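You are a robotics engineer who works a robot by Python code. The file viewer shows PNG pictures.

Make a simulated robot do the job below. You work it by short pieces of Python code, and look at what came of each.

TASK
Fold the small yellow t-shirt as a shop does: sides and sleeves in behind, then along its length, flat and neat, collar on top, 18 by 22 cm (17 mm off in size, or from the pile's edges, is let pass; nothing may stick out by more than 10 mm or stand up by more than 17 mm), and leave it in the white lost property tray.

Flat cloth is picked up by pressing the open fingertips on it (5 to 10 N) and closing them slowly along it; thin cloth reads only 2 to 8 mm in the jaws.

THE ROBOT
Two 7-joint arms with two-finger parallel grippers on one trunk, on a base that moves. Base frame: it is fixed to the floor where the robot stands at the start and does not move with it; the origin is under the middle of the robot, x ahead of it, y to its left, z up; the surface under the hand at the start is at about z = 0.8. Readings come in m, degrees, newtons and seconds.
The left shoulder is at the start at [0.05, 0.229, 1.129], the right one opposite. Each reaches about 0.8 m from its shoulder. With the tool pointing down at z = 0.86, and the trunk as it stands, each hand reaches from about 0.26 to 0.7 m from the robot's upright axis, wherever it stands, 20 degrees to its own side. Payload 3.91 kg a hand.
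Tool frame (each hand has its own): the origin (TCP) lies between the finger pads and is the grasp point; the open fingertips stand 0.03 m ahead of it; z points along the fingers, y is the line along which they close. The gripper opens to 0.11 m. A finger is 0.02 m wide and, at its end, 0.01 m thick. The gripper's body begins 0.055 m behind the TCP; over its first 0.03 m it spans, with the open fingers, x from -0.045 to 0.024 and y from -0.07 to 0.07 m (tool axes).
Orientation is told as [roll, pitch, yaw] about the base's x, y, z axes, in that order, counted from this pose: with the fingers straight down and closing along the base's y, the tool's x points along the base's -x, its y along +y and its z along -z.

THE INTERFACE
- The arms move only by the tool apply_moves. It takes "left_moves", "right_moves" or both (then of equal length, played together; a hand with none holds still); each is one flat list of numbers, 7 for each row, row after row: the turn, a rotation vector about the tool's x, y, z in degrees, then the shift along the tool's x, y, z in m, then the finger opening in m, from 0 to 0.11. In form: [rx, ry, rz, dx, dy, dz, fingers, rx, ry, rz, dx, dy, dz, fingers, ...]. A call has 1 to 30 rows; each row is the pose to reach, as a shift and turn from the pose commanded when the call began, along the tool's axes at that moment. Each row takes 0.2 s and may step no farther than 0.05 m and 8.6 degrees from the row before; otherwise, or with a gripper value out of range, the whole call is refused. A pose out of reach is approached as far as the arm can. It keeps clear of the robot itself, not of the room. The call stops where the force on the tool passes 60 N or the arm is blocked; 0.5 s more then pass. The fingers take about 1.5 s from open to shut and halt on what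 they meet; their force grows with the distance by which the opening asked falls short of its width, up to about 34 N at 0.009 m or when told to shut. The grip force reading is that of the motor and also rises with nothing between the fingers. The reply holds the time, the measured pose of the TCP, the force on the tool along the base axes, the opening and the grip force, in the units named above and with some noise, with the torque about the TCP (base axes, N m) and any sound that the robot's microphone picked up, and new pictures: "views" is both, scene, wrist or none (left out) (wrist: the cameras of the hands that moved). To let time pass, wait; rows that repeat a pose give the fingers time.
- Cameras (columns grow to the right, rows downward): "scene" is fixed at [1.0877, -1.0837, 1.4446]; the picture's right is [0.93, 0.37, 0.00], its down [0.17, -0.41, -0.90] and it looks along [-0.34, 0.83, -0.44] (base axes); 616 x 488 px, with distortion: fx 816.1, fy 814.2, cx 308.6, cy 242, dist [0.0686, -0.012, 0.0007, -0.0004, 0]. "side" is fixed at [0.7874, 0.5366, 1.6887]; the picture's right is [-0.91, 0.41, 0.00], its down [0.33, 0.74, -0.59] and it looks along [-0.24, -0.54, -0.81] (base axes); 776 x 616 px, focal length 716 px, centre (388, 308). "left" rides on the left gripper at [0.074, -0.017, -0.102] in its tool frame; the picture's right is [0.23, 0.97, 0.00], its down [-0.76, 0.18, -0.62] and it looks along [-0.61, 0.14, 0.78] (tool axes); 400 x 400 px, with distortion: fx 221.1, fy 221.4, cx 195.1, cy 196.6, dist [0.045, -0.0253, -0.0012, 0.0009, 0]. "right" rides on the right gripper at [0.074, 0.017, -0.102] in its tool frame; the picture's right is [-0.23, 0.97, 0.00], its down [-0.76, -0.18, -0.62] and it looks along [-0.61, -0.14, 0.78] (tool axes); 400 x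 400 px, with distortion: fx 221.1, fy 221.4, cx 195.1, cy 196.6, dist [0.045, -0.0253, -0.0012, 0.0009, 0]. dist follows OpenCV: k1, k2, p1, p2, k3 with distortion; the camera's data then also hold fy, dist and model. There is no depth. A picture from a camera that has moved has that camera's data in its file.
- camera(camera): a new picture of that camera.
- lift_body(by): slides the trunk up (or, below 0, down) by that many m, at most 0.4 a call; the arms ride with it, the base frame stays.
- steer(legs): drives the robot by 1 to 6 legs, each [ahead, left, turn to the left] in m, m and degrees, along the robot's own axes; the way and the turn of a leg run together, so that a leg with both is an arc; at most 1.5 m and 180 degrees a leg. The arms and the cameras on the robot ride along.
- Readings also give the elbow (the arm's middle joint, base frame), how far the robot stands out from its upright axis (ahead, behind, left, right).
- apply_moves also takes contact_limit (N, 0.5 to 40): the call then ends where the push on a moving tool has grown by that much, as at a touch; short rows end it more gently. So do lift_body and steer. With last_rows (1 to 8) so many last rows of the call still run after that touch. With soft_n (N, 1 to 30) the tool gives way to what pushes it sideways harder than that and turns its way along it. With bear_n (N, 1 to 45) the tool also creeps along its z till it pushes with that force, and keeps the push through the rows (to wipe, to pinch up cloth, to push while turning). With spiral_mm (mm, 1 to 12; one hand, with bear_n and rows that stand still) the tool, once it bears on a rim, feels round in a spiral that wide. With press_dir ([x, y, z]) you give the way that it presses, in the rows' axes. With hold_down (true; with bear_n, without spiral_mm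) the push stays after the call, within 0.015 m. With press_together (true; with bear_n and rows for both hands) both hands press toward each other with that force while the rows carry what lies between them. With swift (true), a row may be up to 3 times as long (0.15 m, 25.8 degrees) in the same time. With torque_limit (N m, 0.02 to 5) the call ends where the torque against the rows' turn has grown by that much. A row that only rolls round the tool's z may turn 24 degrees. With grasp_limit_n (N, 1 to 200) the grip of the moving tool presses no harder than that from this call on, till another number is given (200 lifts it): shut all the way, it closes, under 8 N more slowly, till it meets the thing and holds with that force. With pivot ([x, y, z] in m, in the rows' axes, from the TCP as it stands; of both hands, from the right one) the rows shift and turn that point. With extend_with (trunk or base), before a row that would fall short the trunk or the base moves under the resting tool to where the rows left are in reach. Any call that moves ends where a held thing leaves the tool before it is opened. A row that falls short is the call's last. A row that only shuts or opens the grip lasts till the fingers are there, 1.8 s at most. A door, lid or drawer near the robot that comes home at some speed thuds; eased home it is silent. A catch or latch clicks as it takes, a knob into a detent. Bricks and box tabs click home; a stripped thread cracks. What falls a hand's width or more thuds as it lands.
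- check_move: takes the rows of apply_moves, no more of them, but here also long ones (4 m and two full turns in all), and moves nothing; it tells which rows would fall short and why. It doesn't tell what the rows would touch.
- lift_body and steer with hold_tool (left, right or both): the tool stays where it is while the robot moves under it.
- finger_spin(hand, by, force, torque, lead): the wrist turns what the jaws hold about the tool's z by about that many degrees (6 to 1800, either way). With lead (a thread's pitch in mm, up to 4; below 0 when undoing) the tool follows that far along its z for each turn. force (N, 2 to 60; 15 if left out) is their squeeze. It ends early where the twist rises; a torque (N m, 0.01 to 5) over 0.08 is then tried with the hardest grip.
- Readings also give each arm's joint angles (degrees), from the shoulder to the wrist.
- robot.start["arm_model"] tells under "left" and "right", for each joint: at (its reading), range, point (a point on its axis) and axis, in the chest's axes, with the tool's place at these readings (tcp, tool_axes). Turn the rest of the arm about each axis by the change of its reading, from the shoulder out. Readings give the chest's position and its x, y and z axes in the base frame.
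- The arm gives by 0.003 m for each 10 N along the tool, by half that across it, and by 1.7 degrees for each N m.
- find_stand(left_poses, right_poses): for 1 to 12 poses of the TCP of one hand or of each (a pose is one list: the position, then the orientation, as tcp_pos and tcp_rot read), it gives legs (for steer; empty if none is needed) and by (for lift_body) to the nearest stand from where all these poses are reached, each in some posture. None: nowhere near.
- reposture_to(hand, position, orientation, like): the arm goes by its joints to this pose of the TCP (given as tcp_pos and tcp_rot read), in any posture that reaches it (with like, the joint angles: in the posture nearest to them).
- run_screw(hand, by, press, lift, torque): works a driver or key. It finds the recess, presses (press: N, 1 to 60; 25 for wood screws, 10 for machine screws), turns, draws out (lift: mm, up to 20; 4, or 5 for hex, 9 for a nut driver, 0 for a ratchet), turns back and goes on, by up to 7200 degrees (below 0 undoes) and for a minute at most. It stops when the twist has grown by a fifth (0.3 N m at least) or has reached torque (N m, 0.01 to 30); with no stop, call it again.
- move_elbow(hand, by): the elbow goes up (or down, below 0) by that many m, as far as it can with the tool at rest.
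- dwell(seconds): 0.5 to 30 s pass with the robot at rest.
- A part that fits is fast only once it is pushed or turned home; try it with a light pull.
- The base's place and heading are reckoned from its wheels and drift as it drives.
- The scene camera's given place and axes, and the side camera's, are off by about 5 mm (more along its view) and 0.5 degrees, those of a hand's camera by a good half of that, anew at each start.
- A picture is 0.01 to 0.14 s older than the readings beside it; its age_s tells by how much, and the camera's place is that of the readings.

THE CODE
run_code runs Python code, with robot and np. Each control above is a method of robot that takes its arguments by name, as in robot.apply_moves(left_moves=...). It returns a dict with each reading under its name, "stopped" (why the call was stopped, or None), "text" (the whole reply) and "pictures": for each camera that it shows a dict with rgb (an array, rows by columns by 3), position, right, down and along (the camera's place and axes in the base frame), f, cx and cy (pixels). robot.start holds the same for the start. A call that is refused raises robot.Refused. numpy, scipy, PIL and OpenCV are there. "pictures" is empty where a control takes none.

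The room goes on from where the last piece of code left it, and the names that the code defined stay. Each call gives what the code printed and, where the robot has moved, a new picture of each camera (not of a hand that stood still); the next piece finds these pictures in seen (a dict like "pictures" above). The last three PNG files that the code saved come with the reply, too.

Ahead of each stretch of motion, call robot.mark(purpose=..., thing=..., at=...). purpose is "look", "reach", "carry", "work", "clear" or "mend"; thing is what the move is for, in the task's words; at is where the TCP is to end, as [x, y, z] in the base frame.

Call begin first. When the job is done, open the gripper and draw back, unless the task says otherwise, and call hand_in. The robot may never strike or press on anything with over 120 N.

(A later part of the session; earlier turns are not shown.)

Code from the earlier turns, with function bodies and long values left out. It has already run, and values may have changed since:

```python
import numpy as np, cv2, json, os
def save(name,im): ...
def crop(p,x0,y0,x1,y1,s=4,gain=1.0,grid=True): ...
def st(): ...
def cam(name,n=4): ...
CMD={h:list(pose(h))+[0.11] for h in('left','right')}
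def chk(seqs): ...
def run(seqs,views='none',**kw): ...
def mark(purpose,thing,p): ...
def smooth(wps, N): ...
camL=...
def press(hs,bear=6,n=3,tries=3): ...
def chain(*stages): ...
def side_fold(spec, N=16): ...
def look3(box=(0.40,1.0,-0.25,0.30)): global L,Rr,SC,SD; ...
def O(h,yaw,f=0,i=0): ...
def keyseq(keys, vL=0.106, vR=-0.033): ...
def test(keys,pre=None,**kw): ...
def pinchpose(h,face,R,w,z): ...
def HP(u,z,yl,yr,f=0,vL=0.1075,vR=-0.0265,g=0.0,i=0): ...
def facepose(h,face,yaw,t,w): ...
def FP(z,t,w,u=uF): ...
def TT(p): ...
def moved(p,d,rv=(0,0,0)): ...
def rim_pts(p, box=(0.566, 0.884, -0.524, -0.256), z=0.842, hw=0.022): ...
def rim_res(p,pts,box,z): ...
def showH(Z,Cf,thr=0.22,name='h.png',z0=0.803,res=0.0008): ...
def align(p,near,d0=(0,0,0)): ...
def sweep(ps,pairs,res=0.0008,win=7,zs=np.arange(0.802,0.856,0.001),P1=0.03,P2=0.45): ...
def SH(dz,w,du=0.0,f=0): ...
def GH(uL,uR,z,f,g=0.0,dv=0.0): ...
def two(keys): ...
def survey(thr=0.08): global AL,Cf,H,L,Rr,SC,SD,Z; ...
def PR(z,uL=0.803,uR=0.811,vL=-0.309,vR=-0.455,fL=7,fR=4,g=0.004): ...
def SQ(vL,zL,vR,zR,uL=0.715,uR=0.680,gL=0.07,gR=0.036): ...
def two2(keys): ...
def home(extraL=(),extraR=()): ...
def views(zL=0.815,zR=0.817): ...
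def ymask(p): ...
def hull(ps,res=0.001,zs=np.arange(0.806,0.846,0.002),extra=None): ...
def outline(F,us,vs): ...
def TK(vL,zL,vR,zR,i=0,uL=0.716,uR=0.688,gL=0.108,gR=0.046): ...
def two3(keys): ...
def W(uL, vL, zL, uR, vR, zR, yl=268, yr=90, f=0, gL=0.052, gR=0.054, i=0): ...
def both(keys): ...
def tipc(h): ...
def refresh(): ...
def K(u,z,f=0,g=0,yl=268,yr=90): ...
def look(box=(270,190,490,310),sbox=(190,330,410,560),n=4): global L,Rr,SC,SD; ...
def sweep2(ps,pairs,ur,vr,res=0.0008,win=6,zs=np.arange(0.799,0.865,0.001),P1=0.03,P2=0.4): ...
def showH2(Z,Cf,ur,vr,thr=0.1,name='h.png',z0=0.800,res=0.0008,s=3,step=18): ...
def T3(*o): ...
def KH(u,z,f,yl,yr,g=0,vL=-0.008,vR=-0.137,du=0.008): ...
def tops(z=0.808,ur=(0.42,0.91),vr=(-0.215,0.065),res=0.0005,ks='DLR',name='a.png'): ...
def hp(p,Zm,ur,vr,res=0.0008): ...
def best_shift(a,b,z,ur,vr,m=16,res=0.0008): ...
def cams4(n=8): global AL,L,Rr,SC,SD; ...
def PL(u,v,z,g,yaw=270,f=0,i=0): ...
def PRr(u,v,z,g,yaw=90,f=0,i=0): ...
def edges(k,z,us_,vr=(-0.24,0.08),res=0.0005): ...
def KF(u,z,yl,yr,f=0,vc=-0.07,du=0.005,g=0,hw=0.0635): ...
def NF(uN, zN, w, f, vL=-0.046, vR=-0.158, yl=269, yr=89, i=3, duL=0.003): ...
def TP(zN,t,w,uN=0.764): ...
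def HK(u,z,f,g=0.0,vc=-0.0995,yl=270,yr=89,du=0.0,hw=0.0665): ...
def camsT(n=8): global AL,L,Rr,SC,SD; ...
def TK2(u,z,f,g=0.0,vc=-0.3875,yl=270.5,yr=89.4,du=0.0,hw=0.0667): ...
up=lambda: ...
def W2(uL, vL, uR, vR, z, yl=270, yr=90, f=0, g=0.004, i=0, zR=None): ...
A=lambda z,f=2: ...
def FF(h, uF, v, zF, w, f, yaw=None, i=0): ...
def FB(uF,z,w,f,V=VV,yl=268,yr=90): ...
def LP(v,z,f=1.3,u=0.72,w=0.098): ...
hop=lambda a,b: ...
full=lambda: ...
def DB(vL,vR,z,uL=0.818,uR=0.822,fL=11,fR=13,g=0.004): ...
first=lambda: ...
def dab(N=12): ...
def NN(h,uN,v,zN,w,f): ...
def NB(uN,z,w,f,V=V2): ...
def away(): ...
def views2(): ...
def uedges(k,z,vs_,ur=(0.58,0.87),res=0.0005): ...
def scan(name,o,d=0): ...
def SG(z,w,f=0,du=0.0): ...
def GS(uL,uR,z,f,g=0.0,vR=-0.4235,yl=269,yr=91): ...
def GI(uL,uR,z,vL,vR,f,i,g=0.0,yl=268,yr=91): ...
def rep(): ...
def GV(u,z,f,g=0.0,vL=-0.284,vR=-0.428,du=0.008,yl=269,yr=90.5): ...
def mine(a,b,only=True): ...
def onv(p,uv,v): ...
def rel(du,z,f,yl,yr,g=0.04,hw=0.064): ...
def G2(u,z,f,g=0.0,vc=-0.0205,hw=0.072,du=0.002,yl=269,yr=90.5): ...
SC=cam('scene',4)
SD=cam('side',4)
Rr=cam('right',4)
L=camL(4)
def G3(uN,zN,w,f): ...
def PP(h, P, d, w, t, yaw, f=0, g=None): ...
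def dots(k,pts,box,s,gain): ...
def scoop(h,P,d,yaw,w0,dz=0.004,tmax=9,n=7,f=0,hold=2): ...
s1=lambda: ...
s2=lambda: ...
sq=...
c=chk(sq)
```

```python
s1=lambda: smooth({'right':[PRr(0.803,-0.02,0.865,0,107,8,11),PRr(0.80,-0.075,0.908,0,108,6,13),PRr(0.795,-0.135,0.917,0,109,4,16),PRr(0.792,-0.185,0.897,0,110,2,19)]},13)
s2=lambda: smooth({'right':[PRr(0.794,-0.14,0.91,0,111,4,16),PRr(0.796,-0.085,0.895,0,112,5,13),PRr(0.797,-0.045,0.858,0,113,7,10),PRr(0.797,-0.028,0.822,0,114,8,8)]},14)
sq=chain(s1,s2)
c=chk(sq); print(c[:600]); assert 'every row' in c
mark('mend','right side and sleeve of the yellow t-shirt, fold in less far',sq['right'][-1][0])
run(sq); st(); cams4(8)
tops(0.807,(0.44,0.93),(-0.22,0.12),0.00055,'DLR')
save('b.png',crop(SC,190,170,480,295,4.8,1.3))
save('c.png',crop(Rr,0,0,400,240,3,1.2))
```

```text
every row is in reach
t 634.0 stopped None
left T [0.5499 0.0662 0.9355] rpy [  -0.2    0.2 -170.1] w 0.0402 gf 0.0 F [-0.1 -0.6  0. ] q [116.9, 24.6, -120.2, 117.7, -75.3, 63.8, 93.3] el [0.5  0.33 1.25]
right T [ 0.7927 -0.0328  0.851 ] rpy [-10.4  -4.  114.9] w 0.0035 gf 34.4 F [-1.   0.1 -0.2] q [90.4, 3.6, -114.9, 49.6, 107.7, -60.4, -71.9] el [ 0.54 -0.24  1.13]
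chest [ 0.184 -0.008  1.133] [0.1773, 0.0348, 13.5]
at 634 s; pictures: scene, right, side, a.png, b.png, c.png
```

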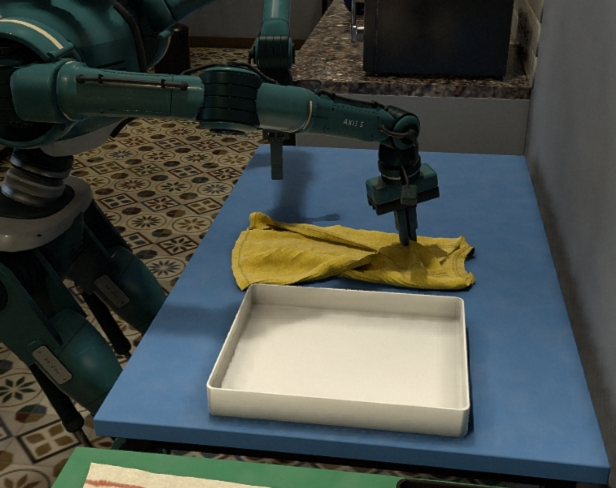

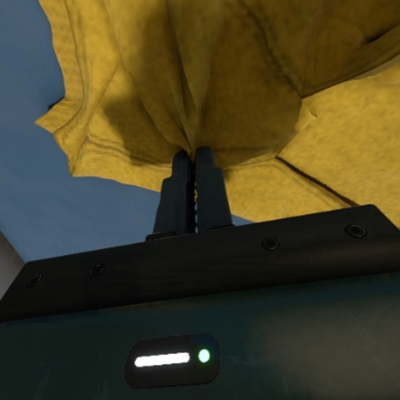

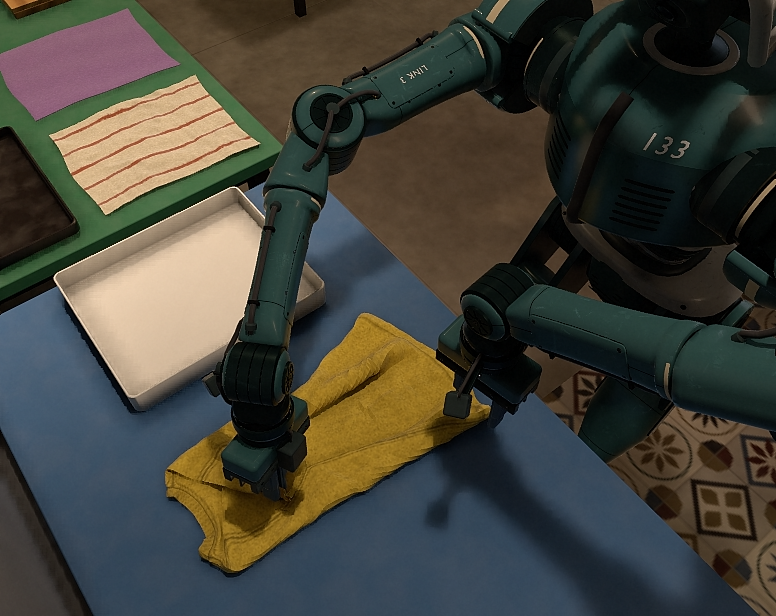

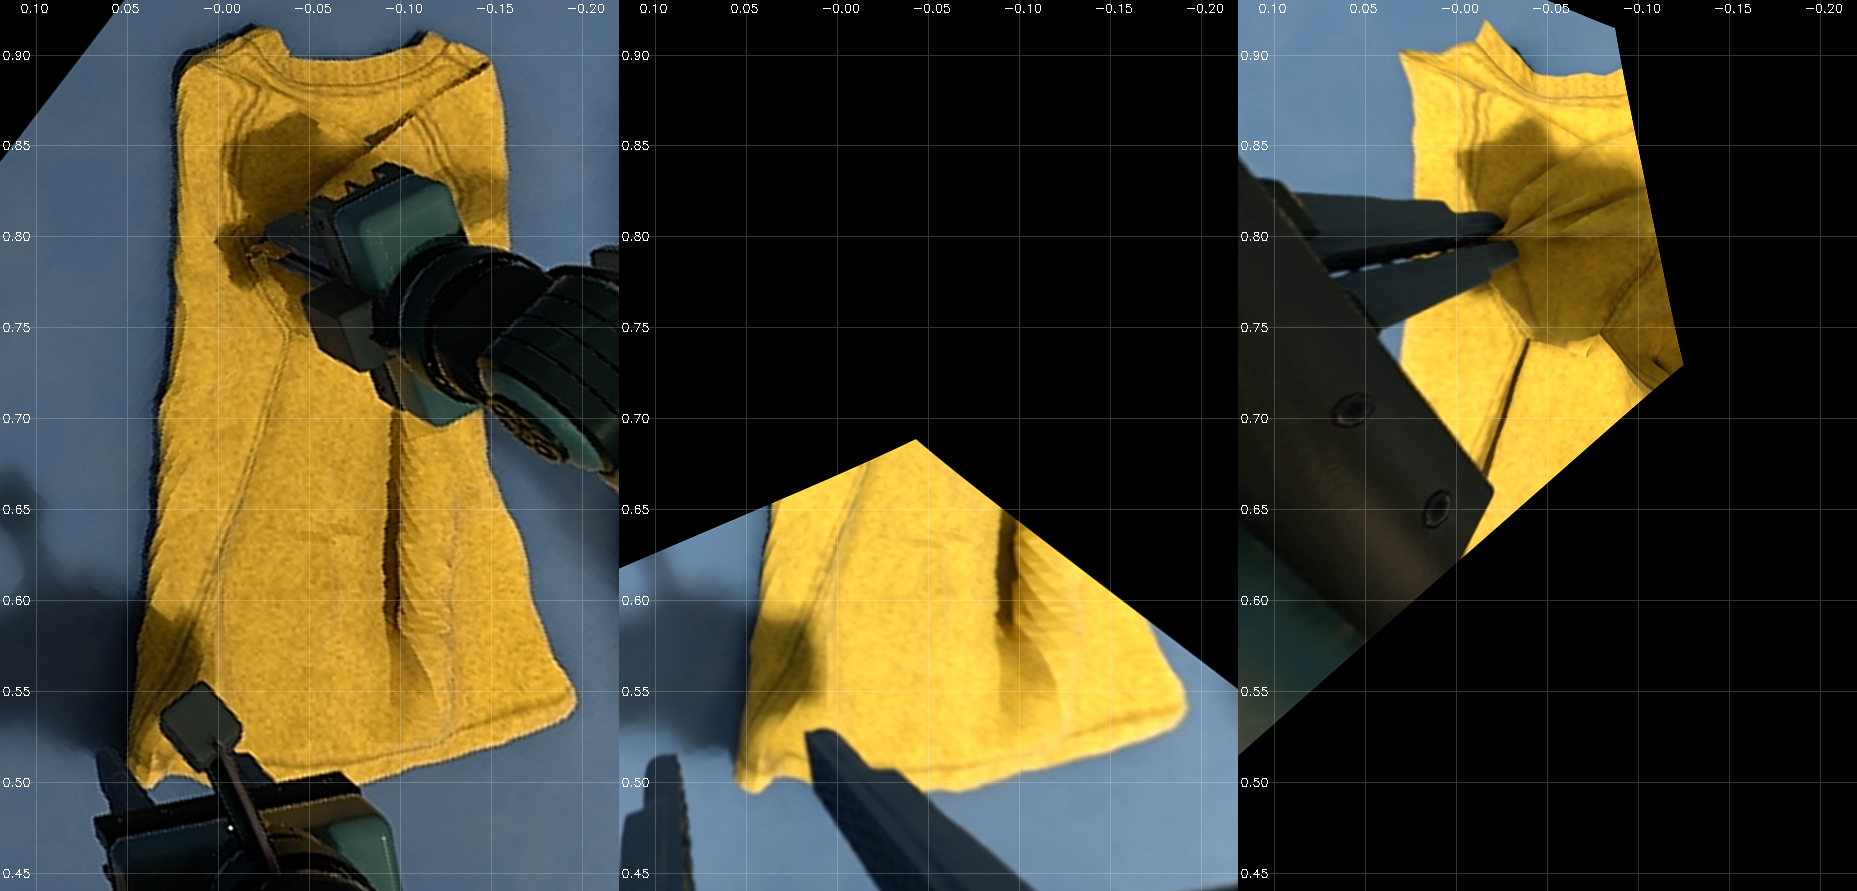

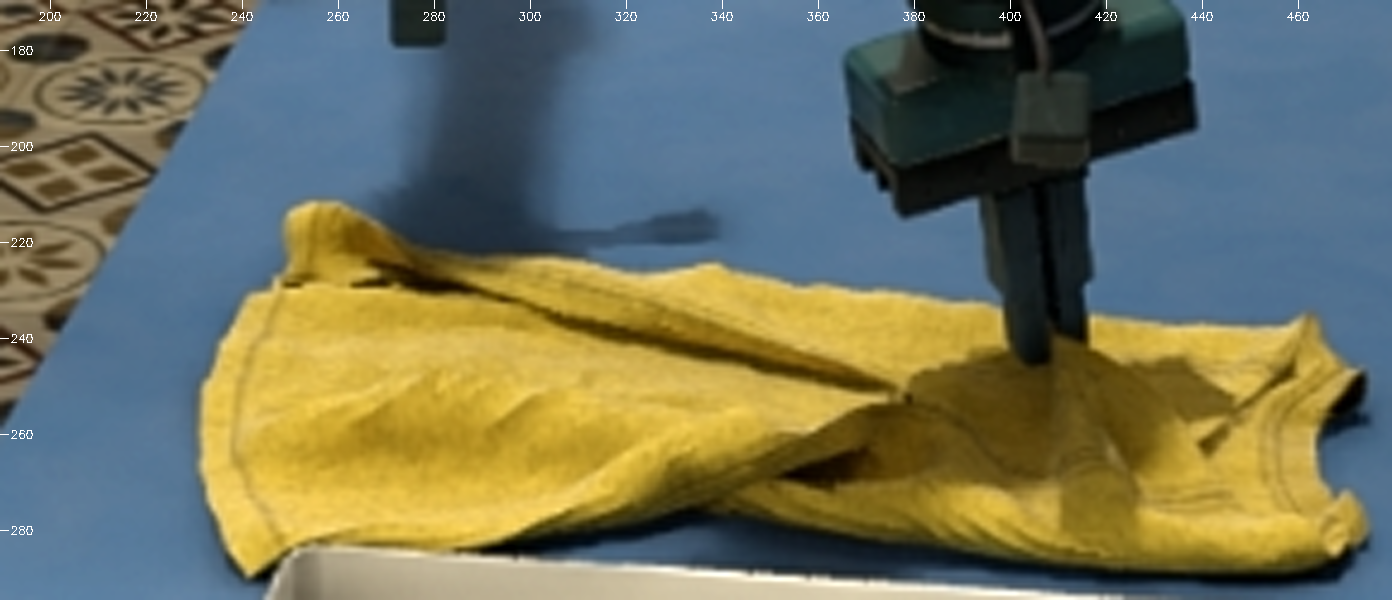

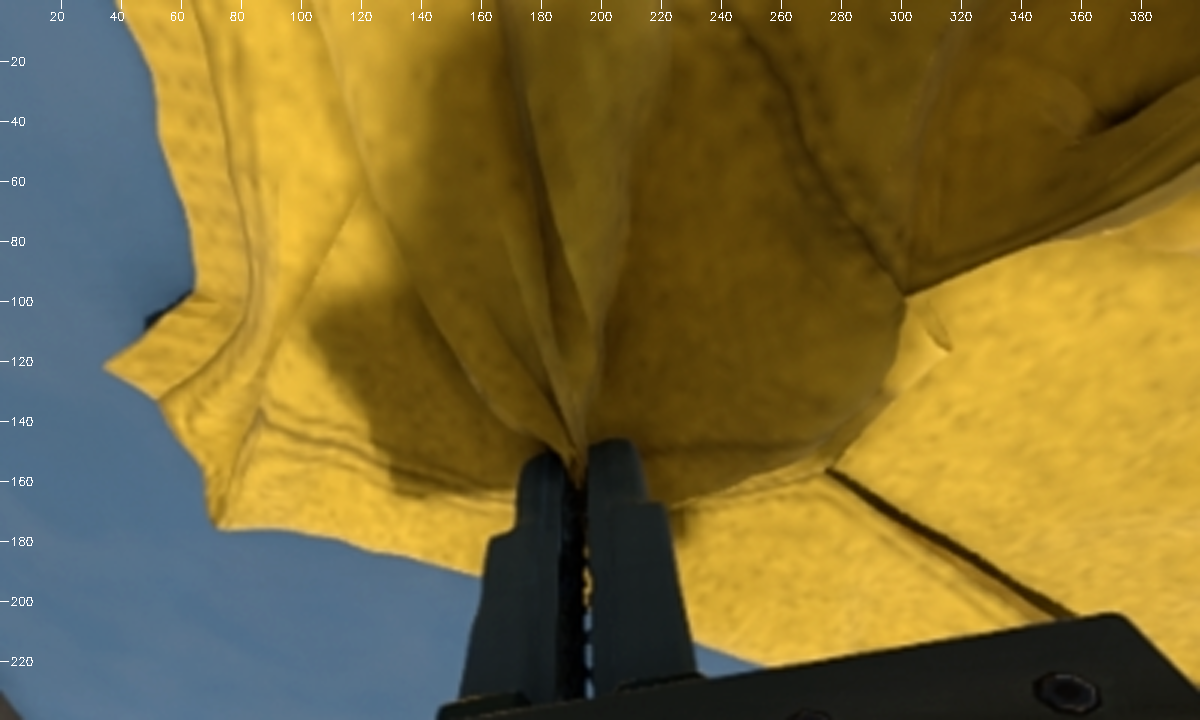

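```python
print('left fin top'); X=T3(('L',(187,161)),('C',(250,212.5)))
dv=np.array([np.cos(np.radians(24)),np.sin(np.radians(24))])
def RR(s,z,g,f): return PRr(0.797+dv[0]*s,-0.028+dv[1]*s,z,g,114,f,8)
s1=lambda: {'right':[RR(0.005,0.820,0.012,8),RR(0.011,0.8195,0.022,10),RR(0.019,0.8195,0.026,12),RR(0.027,0.820,0.026,14),RR(0.031,0.825,0.026,15)],'left':[tuple(CMD['left'])]*5}
s2=lambda: smooth({'right':[RR(0.030,0.852,0.028,15),PRr(0.76,-0.08,0.905,0.032,95,8,4),PRr(0.64,-0.16,0.905,0.038,55),PP('right',(0.552,-0.163,0.87),290,0.04,3,20)],
                   'left':[tuple(CMD['left']),PL(0.545,0.066,0.897,0.04,189),PL(0.53,0.055,0.885,0.04,185),PL(0.518,0.047,0.872,0.04,180)]},20)
sq=chain(s1,s2)
c=chk(sq); print(c[:600]); assert 'every row' in c
mark('reach','hem corners of the yellow t-shirt',sq['right'][-1][0])
run(sq); st(); cams4(8)
tops(0.807,(0.44,0.93),(-0.22,0.12),0.00055,'DLR')
save('b.png',crop(SC,190,170,480,295,4.8,1.3))
save('c.png',np.hstack([crop(L,100,40,340,240,3.6,1.15),crop(Rr,60,40,300,240,3.6,1.3)]))
```

```text
left fin top
[0.5061 0.0551 0.8225] [[[-0.3, 0.9]], [[0.5, 0.2]]]
every row is in reach
t 639.4 stopped None
left T [0.5185 0.0434 0.9073] rpy [-1.000e-01 -3.000e-01 -1.798e+02] w 0.0402 gf 0.1 F [-0.4 -0.5  0.3] q [113.6, 19.6, -120.2, 120.8, -79.9, 60.8, 92.9] el [0.51 0.31 1.24]
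right T [ 0.5588 -0.1828  0.8989] rpy [ 3.  -0.1 20.1] w 0.0382 gf 0.0 F [-0.8  0.2 -0.3] q [113.8, 43.9, -126.6, 121.2, 97.2, -62.5, 49.5] el [ 0.45 -0.44  1.22]
chest [ 0.185 -0.008  1.131] [0.1773, 0.0348, 13.5]
at 639 s; pictures: scene, right, left, side, a.png, b.png, c.png
```

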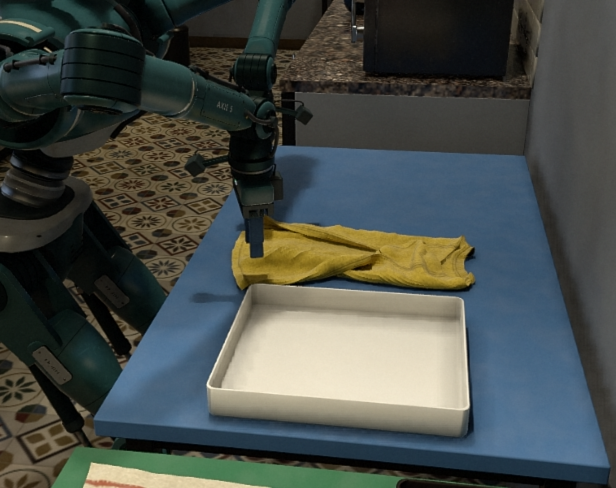

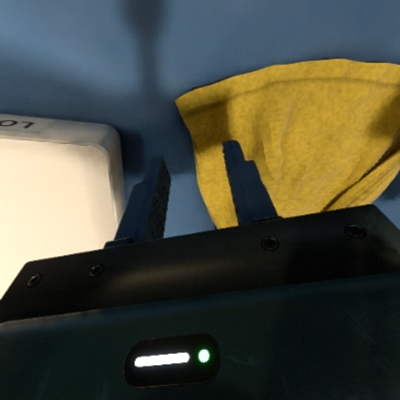

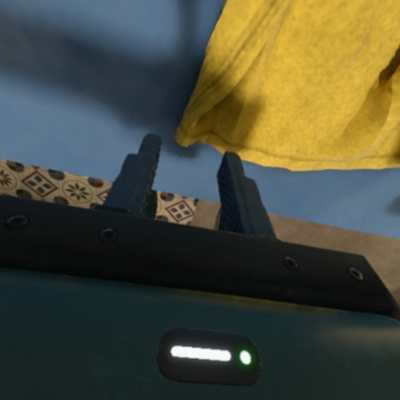

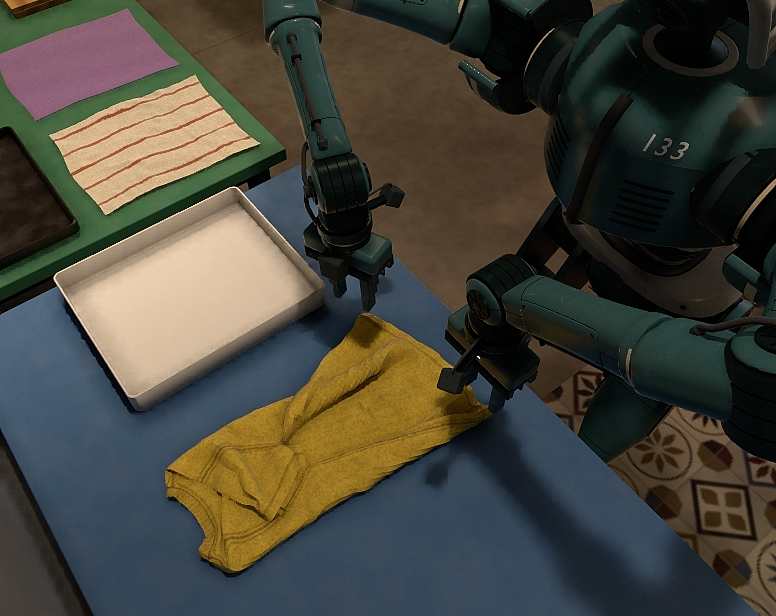

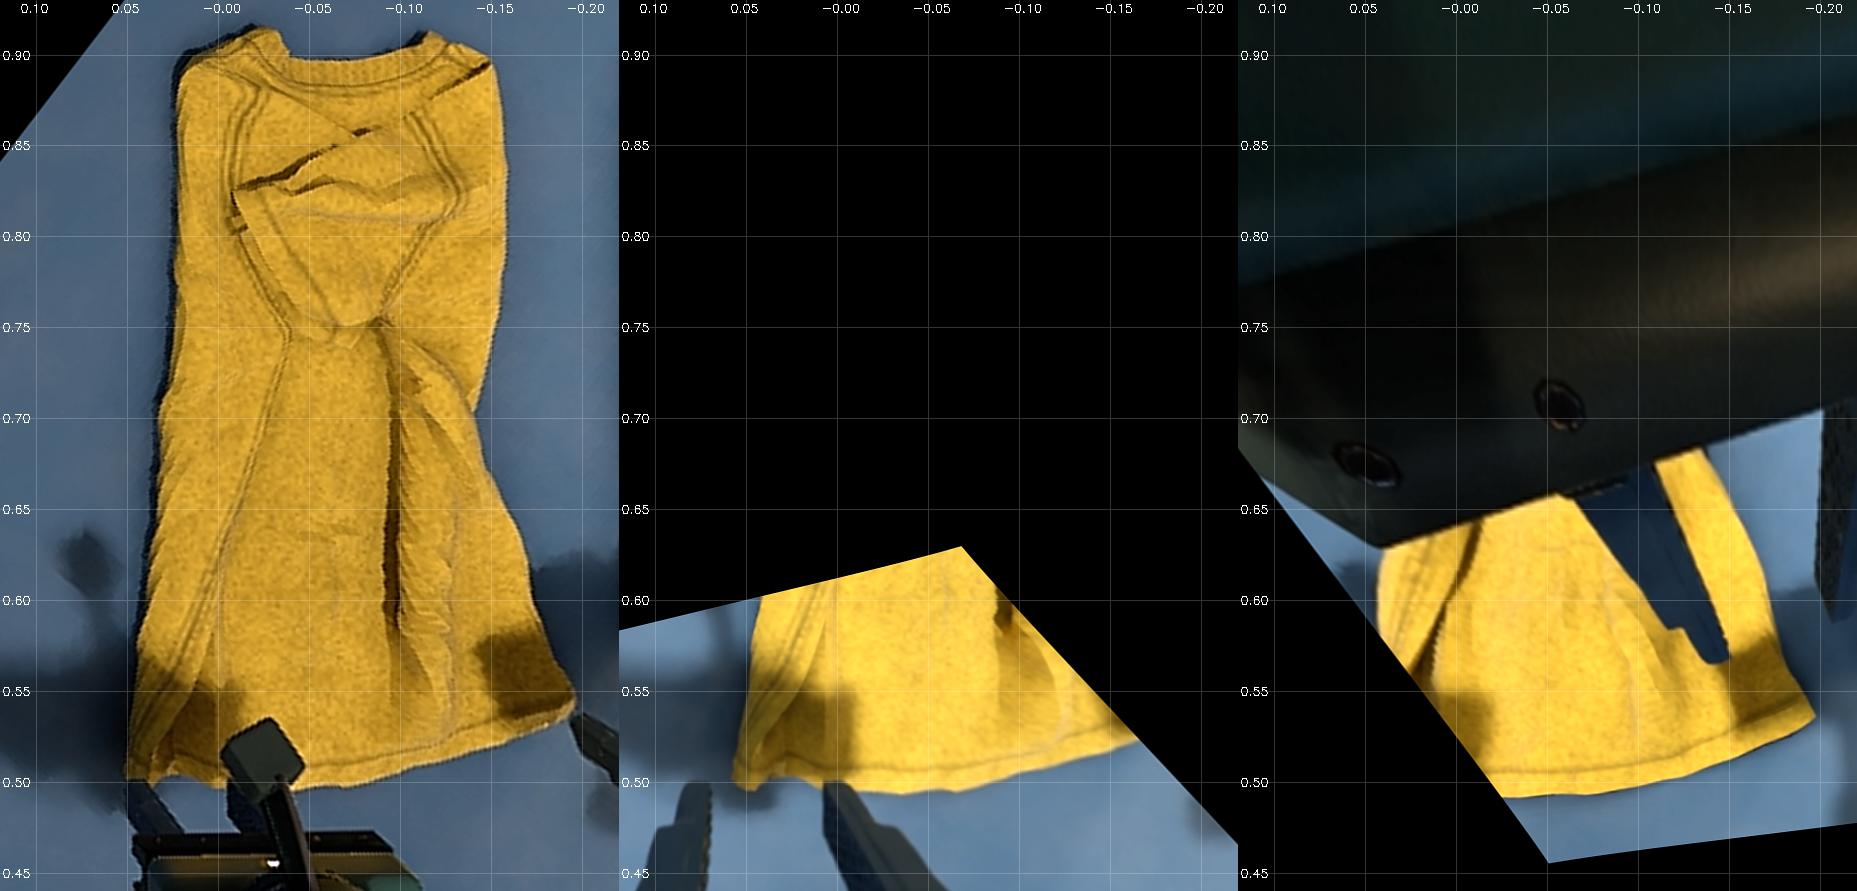

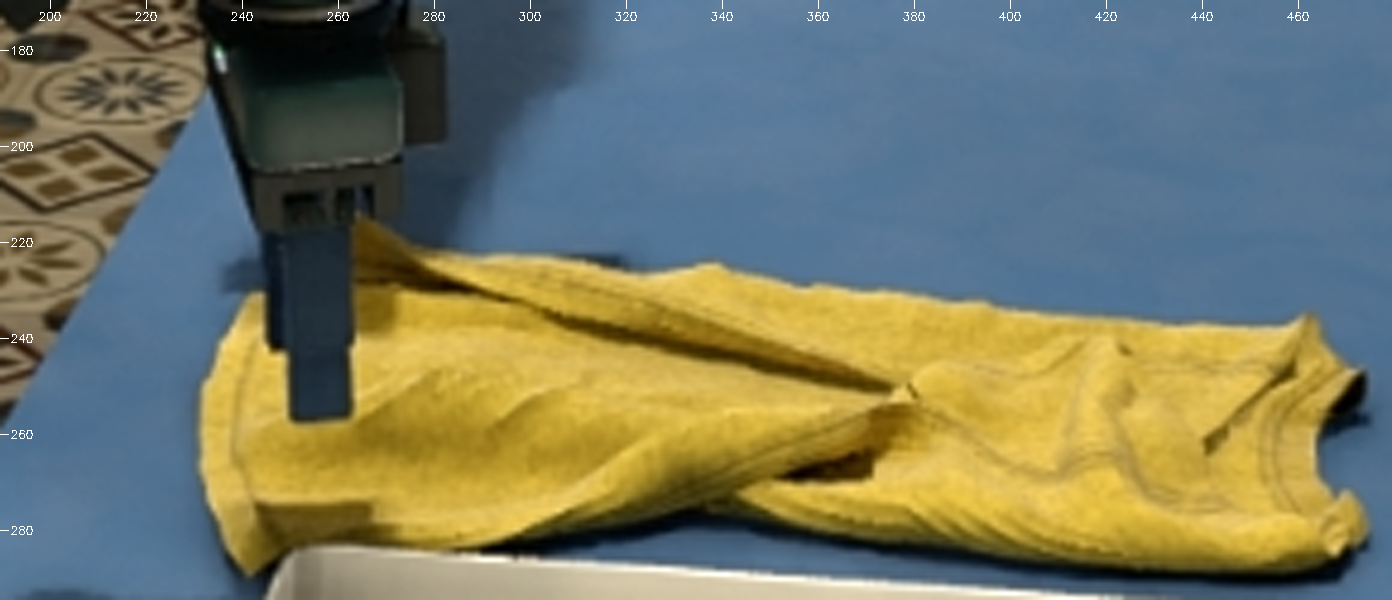

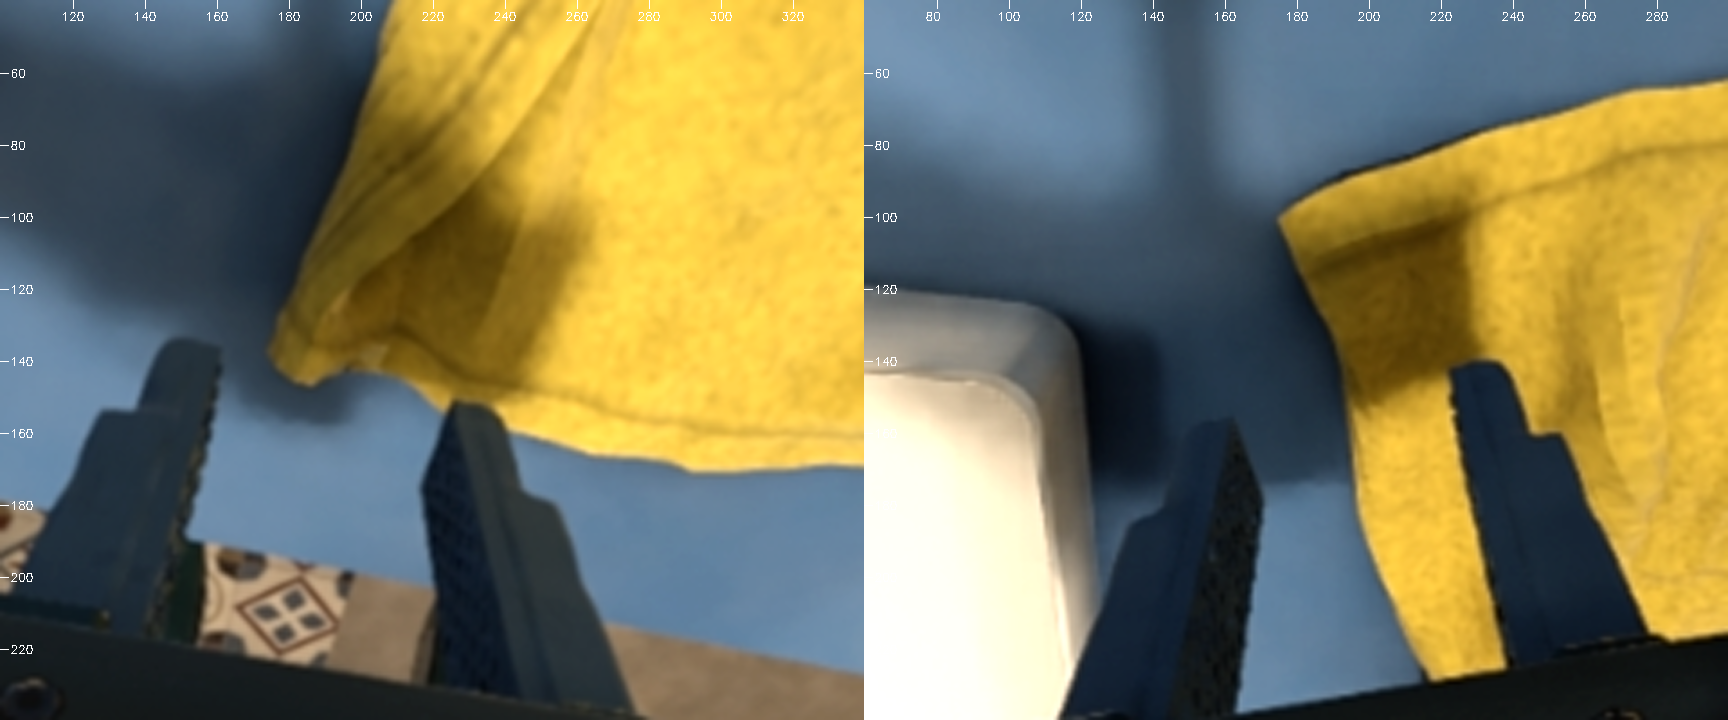

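```python
PLh=np.array([0.522,0.036,0.806]); PRh=np.array([0.545,-0.165,0.806])
sq=smooth({'left':[PP('left',PLh+[0,0,0.03],88,0.036,3,178),PP('left',PLh,88,0.036,3,178)],
           'right':[PP('right',PRh+[0.002,0,0.03],293,0.037,3,23),PP('right',PRh,293,0.037,3,23)]},8)
c=chk(sq); print(c[:600]); assert 'every row' in c
mark('reach','hem corners of the yellow t-shirt',sq['right'][-1][0])
run(sq); press(['left','right'],4,3); st()
L1=camL(4); R1=cam('right',4)
zL=tipc('left')[2]-0.0055+0.001; zR=tipc('right')[2]+0.001; print(zL,zR)
rows={'left':scoop('left',[PLh[0],PLh[1],zL],88,178,0.036,dz=0.002,tmax=6,n=6),'right':scoop('right',[PRh[0],PRh[1],zR],293,23,0.037,dz=0.002,tmax=6,n=6)}
run(rows,bear_n=4); st()
for h in CMD: CMD[h][2]=0.0
cams4(6)
save('a.png',np.hstack([crop(L1,90,40,330,240,3.6,1.3),crop(R1,60,40,300,240,3.6,1.5)]))
save('c.png',np.hstack([crop(L,90,40,330,240,3.6,1.3),crop(Rr,60,40,300,240,3.6,1.5)]))
```

```text
every row is in reach
press {'left': (np.float64(0.8357), array([-0.2,  0.1,  5.9])), 'right': (np.float64(0.8296), array([-1.2, -0.1,  5.2]))}
t 643.4 stopped None
left T [0.5229 0.0519 0.8357] rpy [  3.    0.3 178.1] w 0.0371 gf 0.0 F [-0.2  0.1  5.9] q [104.6, 20.0, -126.8, 118.8, -93.3, 52.8, 93.8] el [0.53 0.31 1.19]
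right T [ 0.5527 -0.183   0.8296] rpy [ 2.7  0.  22.9] w 0.0382 gf 0.3 F [-1.2 -0.1  5.2] q [100.5, 43.4, -125.5, 118.7, 84.9, -59.5, 50.7] el [ 0.47 -0.44  1.16]
chest [ 0.184 -0.008  1.132] [0.1773, 0.0348, 13.5]
0.8012415246263601 0.800633303751141
t 645.2 stopped None
left T [0.5222 0.0373 0.8365] rpy [ 6.00e+00 -1.00e-01  1.78e+02] w 0.0027 gf 33.0 F [-0.2 -0.1  3.1] q [103.4, 19.9, -125.4, 118.2, -93.3, 51.1, 93.6] el [0.53 0.31 1.19]
right T [ 0.5467 -0.1688  0.8296] rpy [ 6.4  0.  23. ] w 0.0023 gf 34.4 F [-0.8 -1.2  4.7] q [99.2, 43.4, -123.9, 118.8, 86.9, -57.7, 49.8] el [ 0.47 -0.44  1.16]
chest [ 0.184 -0.008  1.132] [0.1773, 0.0348, 13.5]
at 645 s; pictures: scene, right, left, side, a.png, c.png
```

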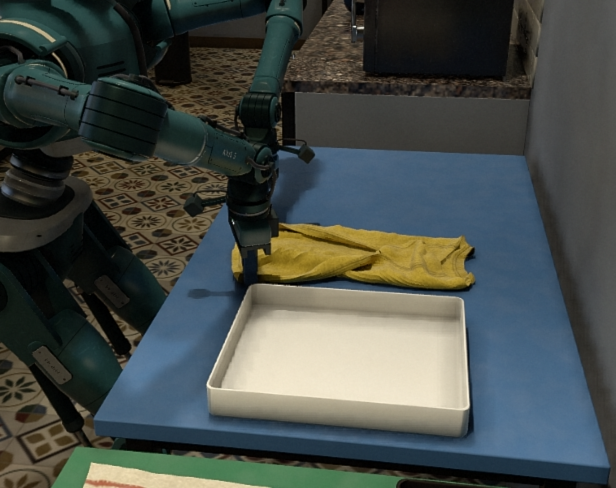

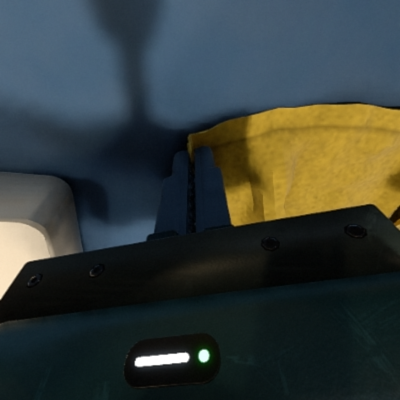

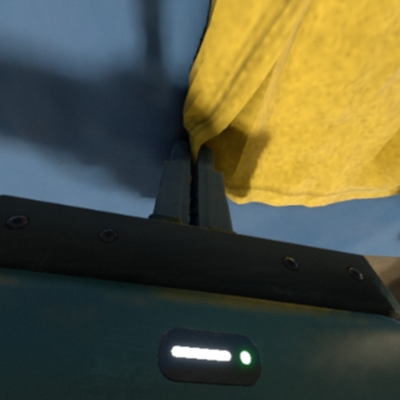

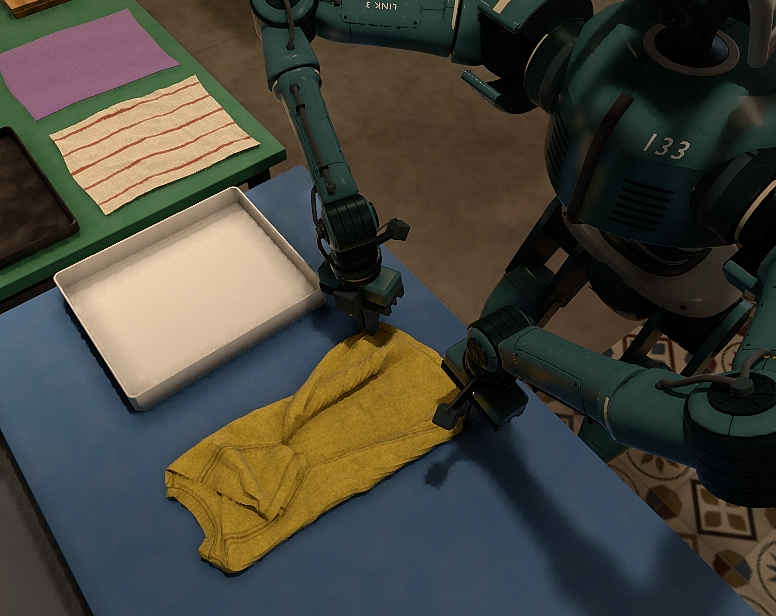

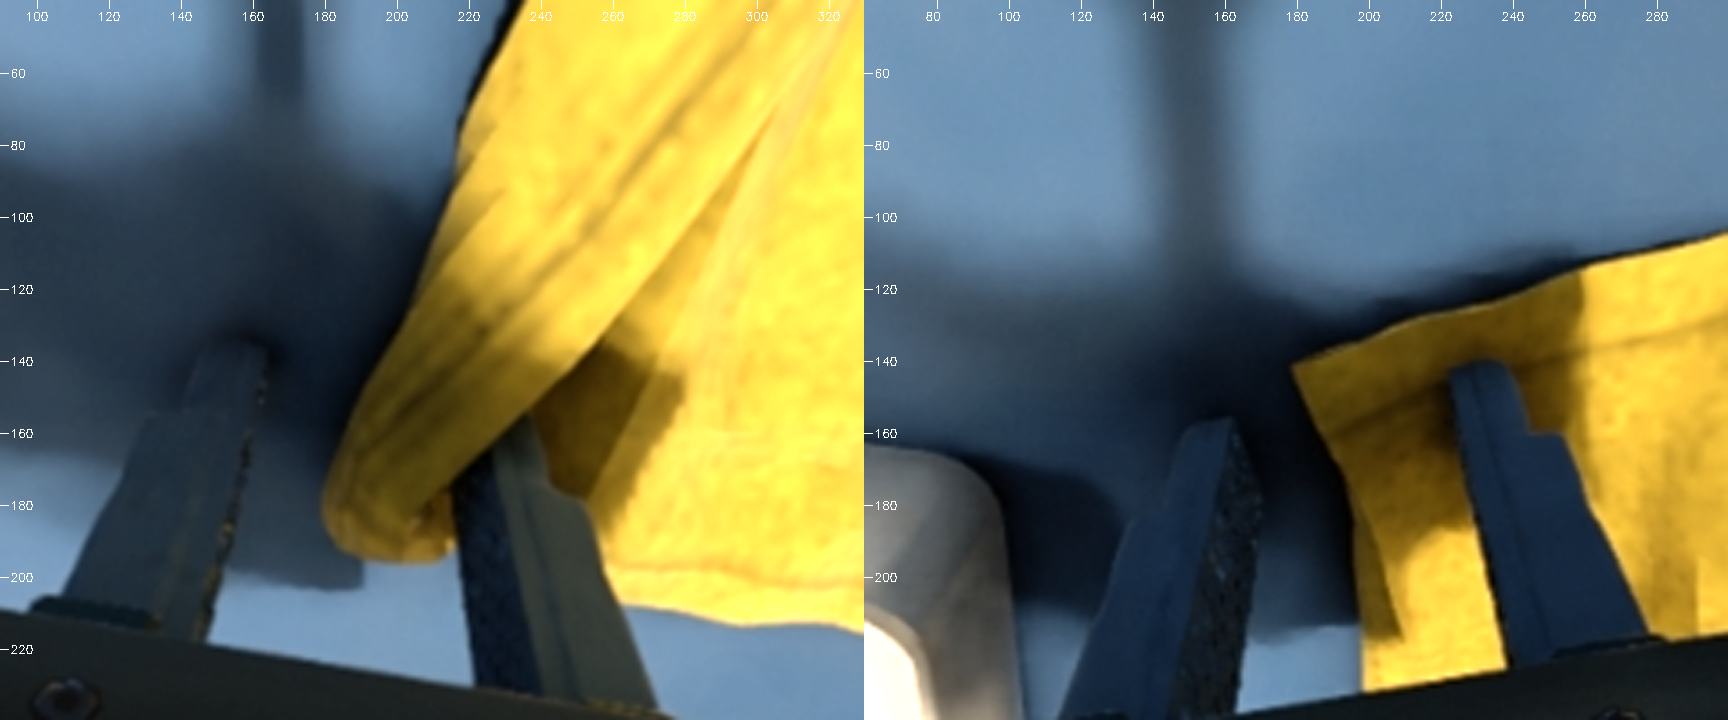

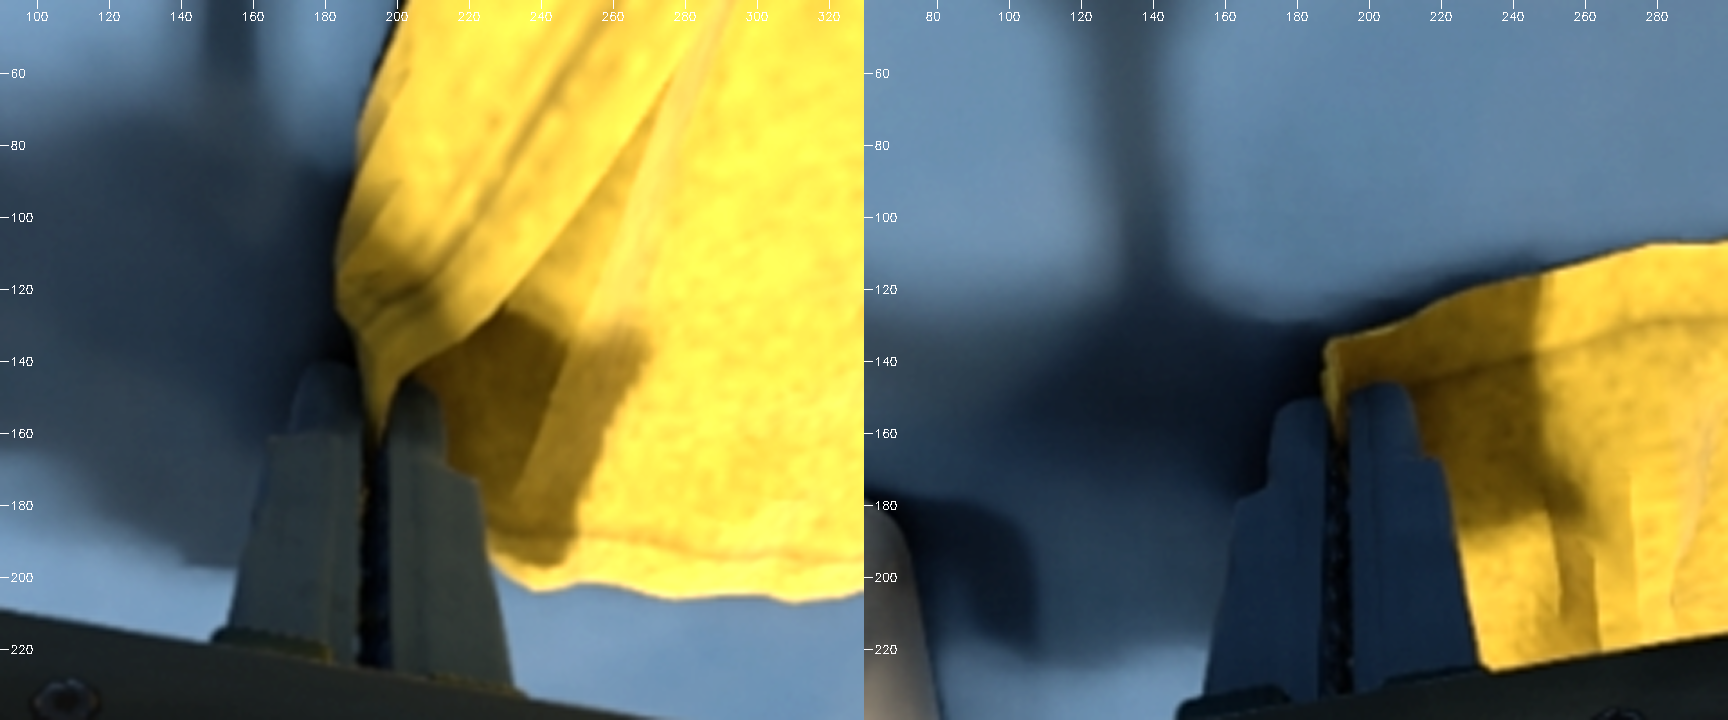

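```python
sq=smooth({'left':[PL(0.525,0.043,0.816,0,177,0,-5),PL(0.534,0.072,0.828,0,172,0,0)],
           'right':[PRr(0.542,-0.166,0.816,0,20,0,-5),PRr(0.53,-0.175,0.828,0,13,0,0)]},7)
c=chk(sq); print(c[:600]); assert 'every row' in c
mark('work','hem of the yellow t-shirt, spread it',sq['right'][-1][0])
run(sq); st(); cams4(8)
tops(0.807,(0.44,0.93),(-0.22,0.12),0.00055,'DLR')
save('b.png',crop(SC,190,170,480,295,4.8,1.3))
save('c.png',np.hstack([crop(L,140,0,400,240,3.4,1.15),crop(Rr,140,0,400,240,3.4,1.3)]))
```

```text
every row is in reach
t 647.1 stopped None
left T [0.5342 0.068  0.8626] rpy [-1.00e-01 -4.00e-01  1.72e+02] w 0.0023 gf 32.8 F [-0.  -1.  -0.1] q [107.8, 22.6, -124.8, 118.7, -87.3, 58.2, 82.4] el [0.52 0.32 1.21]
right T [ 0.5293 -0.1757  0.8561] rpy [ 0.1 -0.2 13.2] w 0.0023 gf 34.1 F [-0.7  0.1 -0.5] q [103.7, 43.3, -123.7, 125.8, 83.6, -64.5, 67.6] el [ 0.47 -0.44  1.18]
chest [ 0.184 -0.009  1.132] [0.1773, 0.0348, 13.5]
at 647 s; pictures: scene, right, left, side, a.png, b.png, c.png
```

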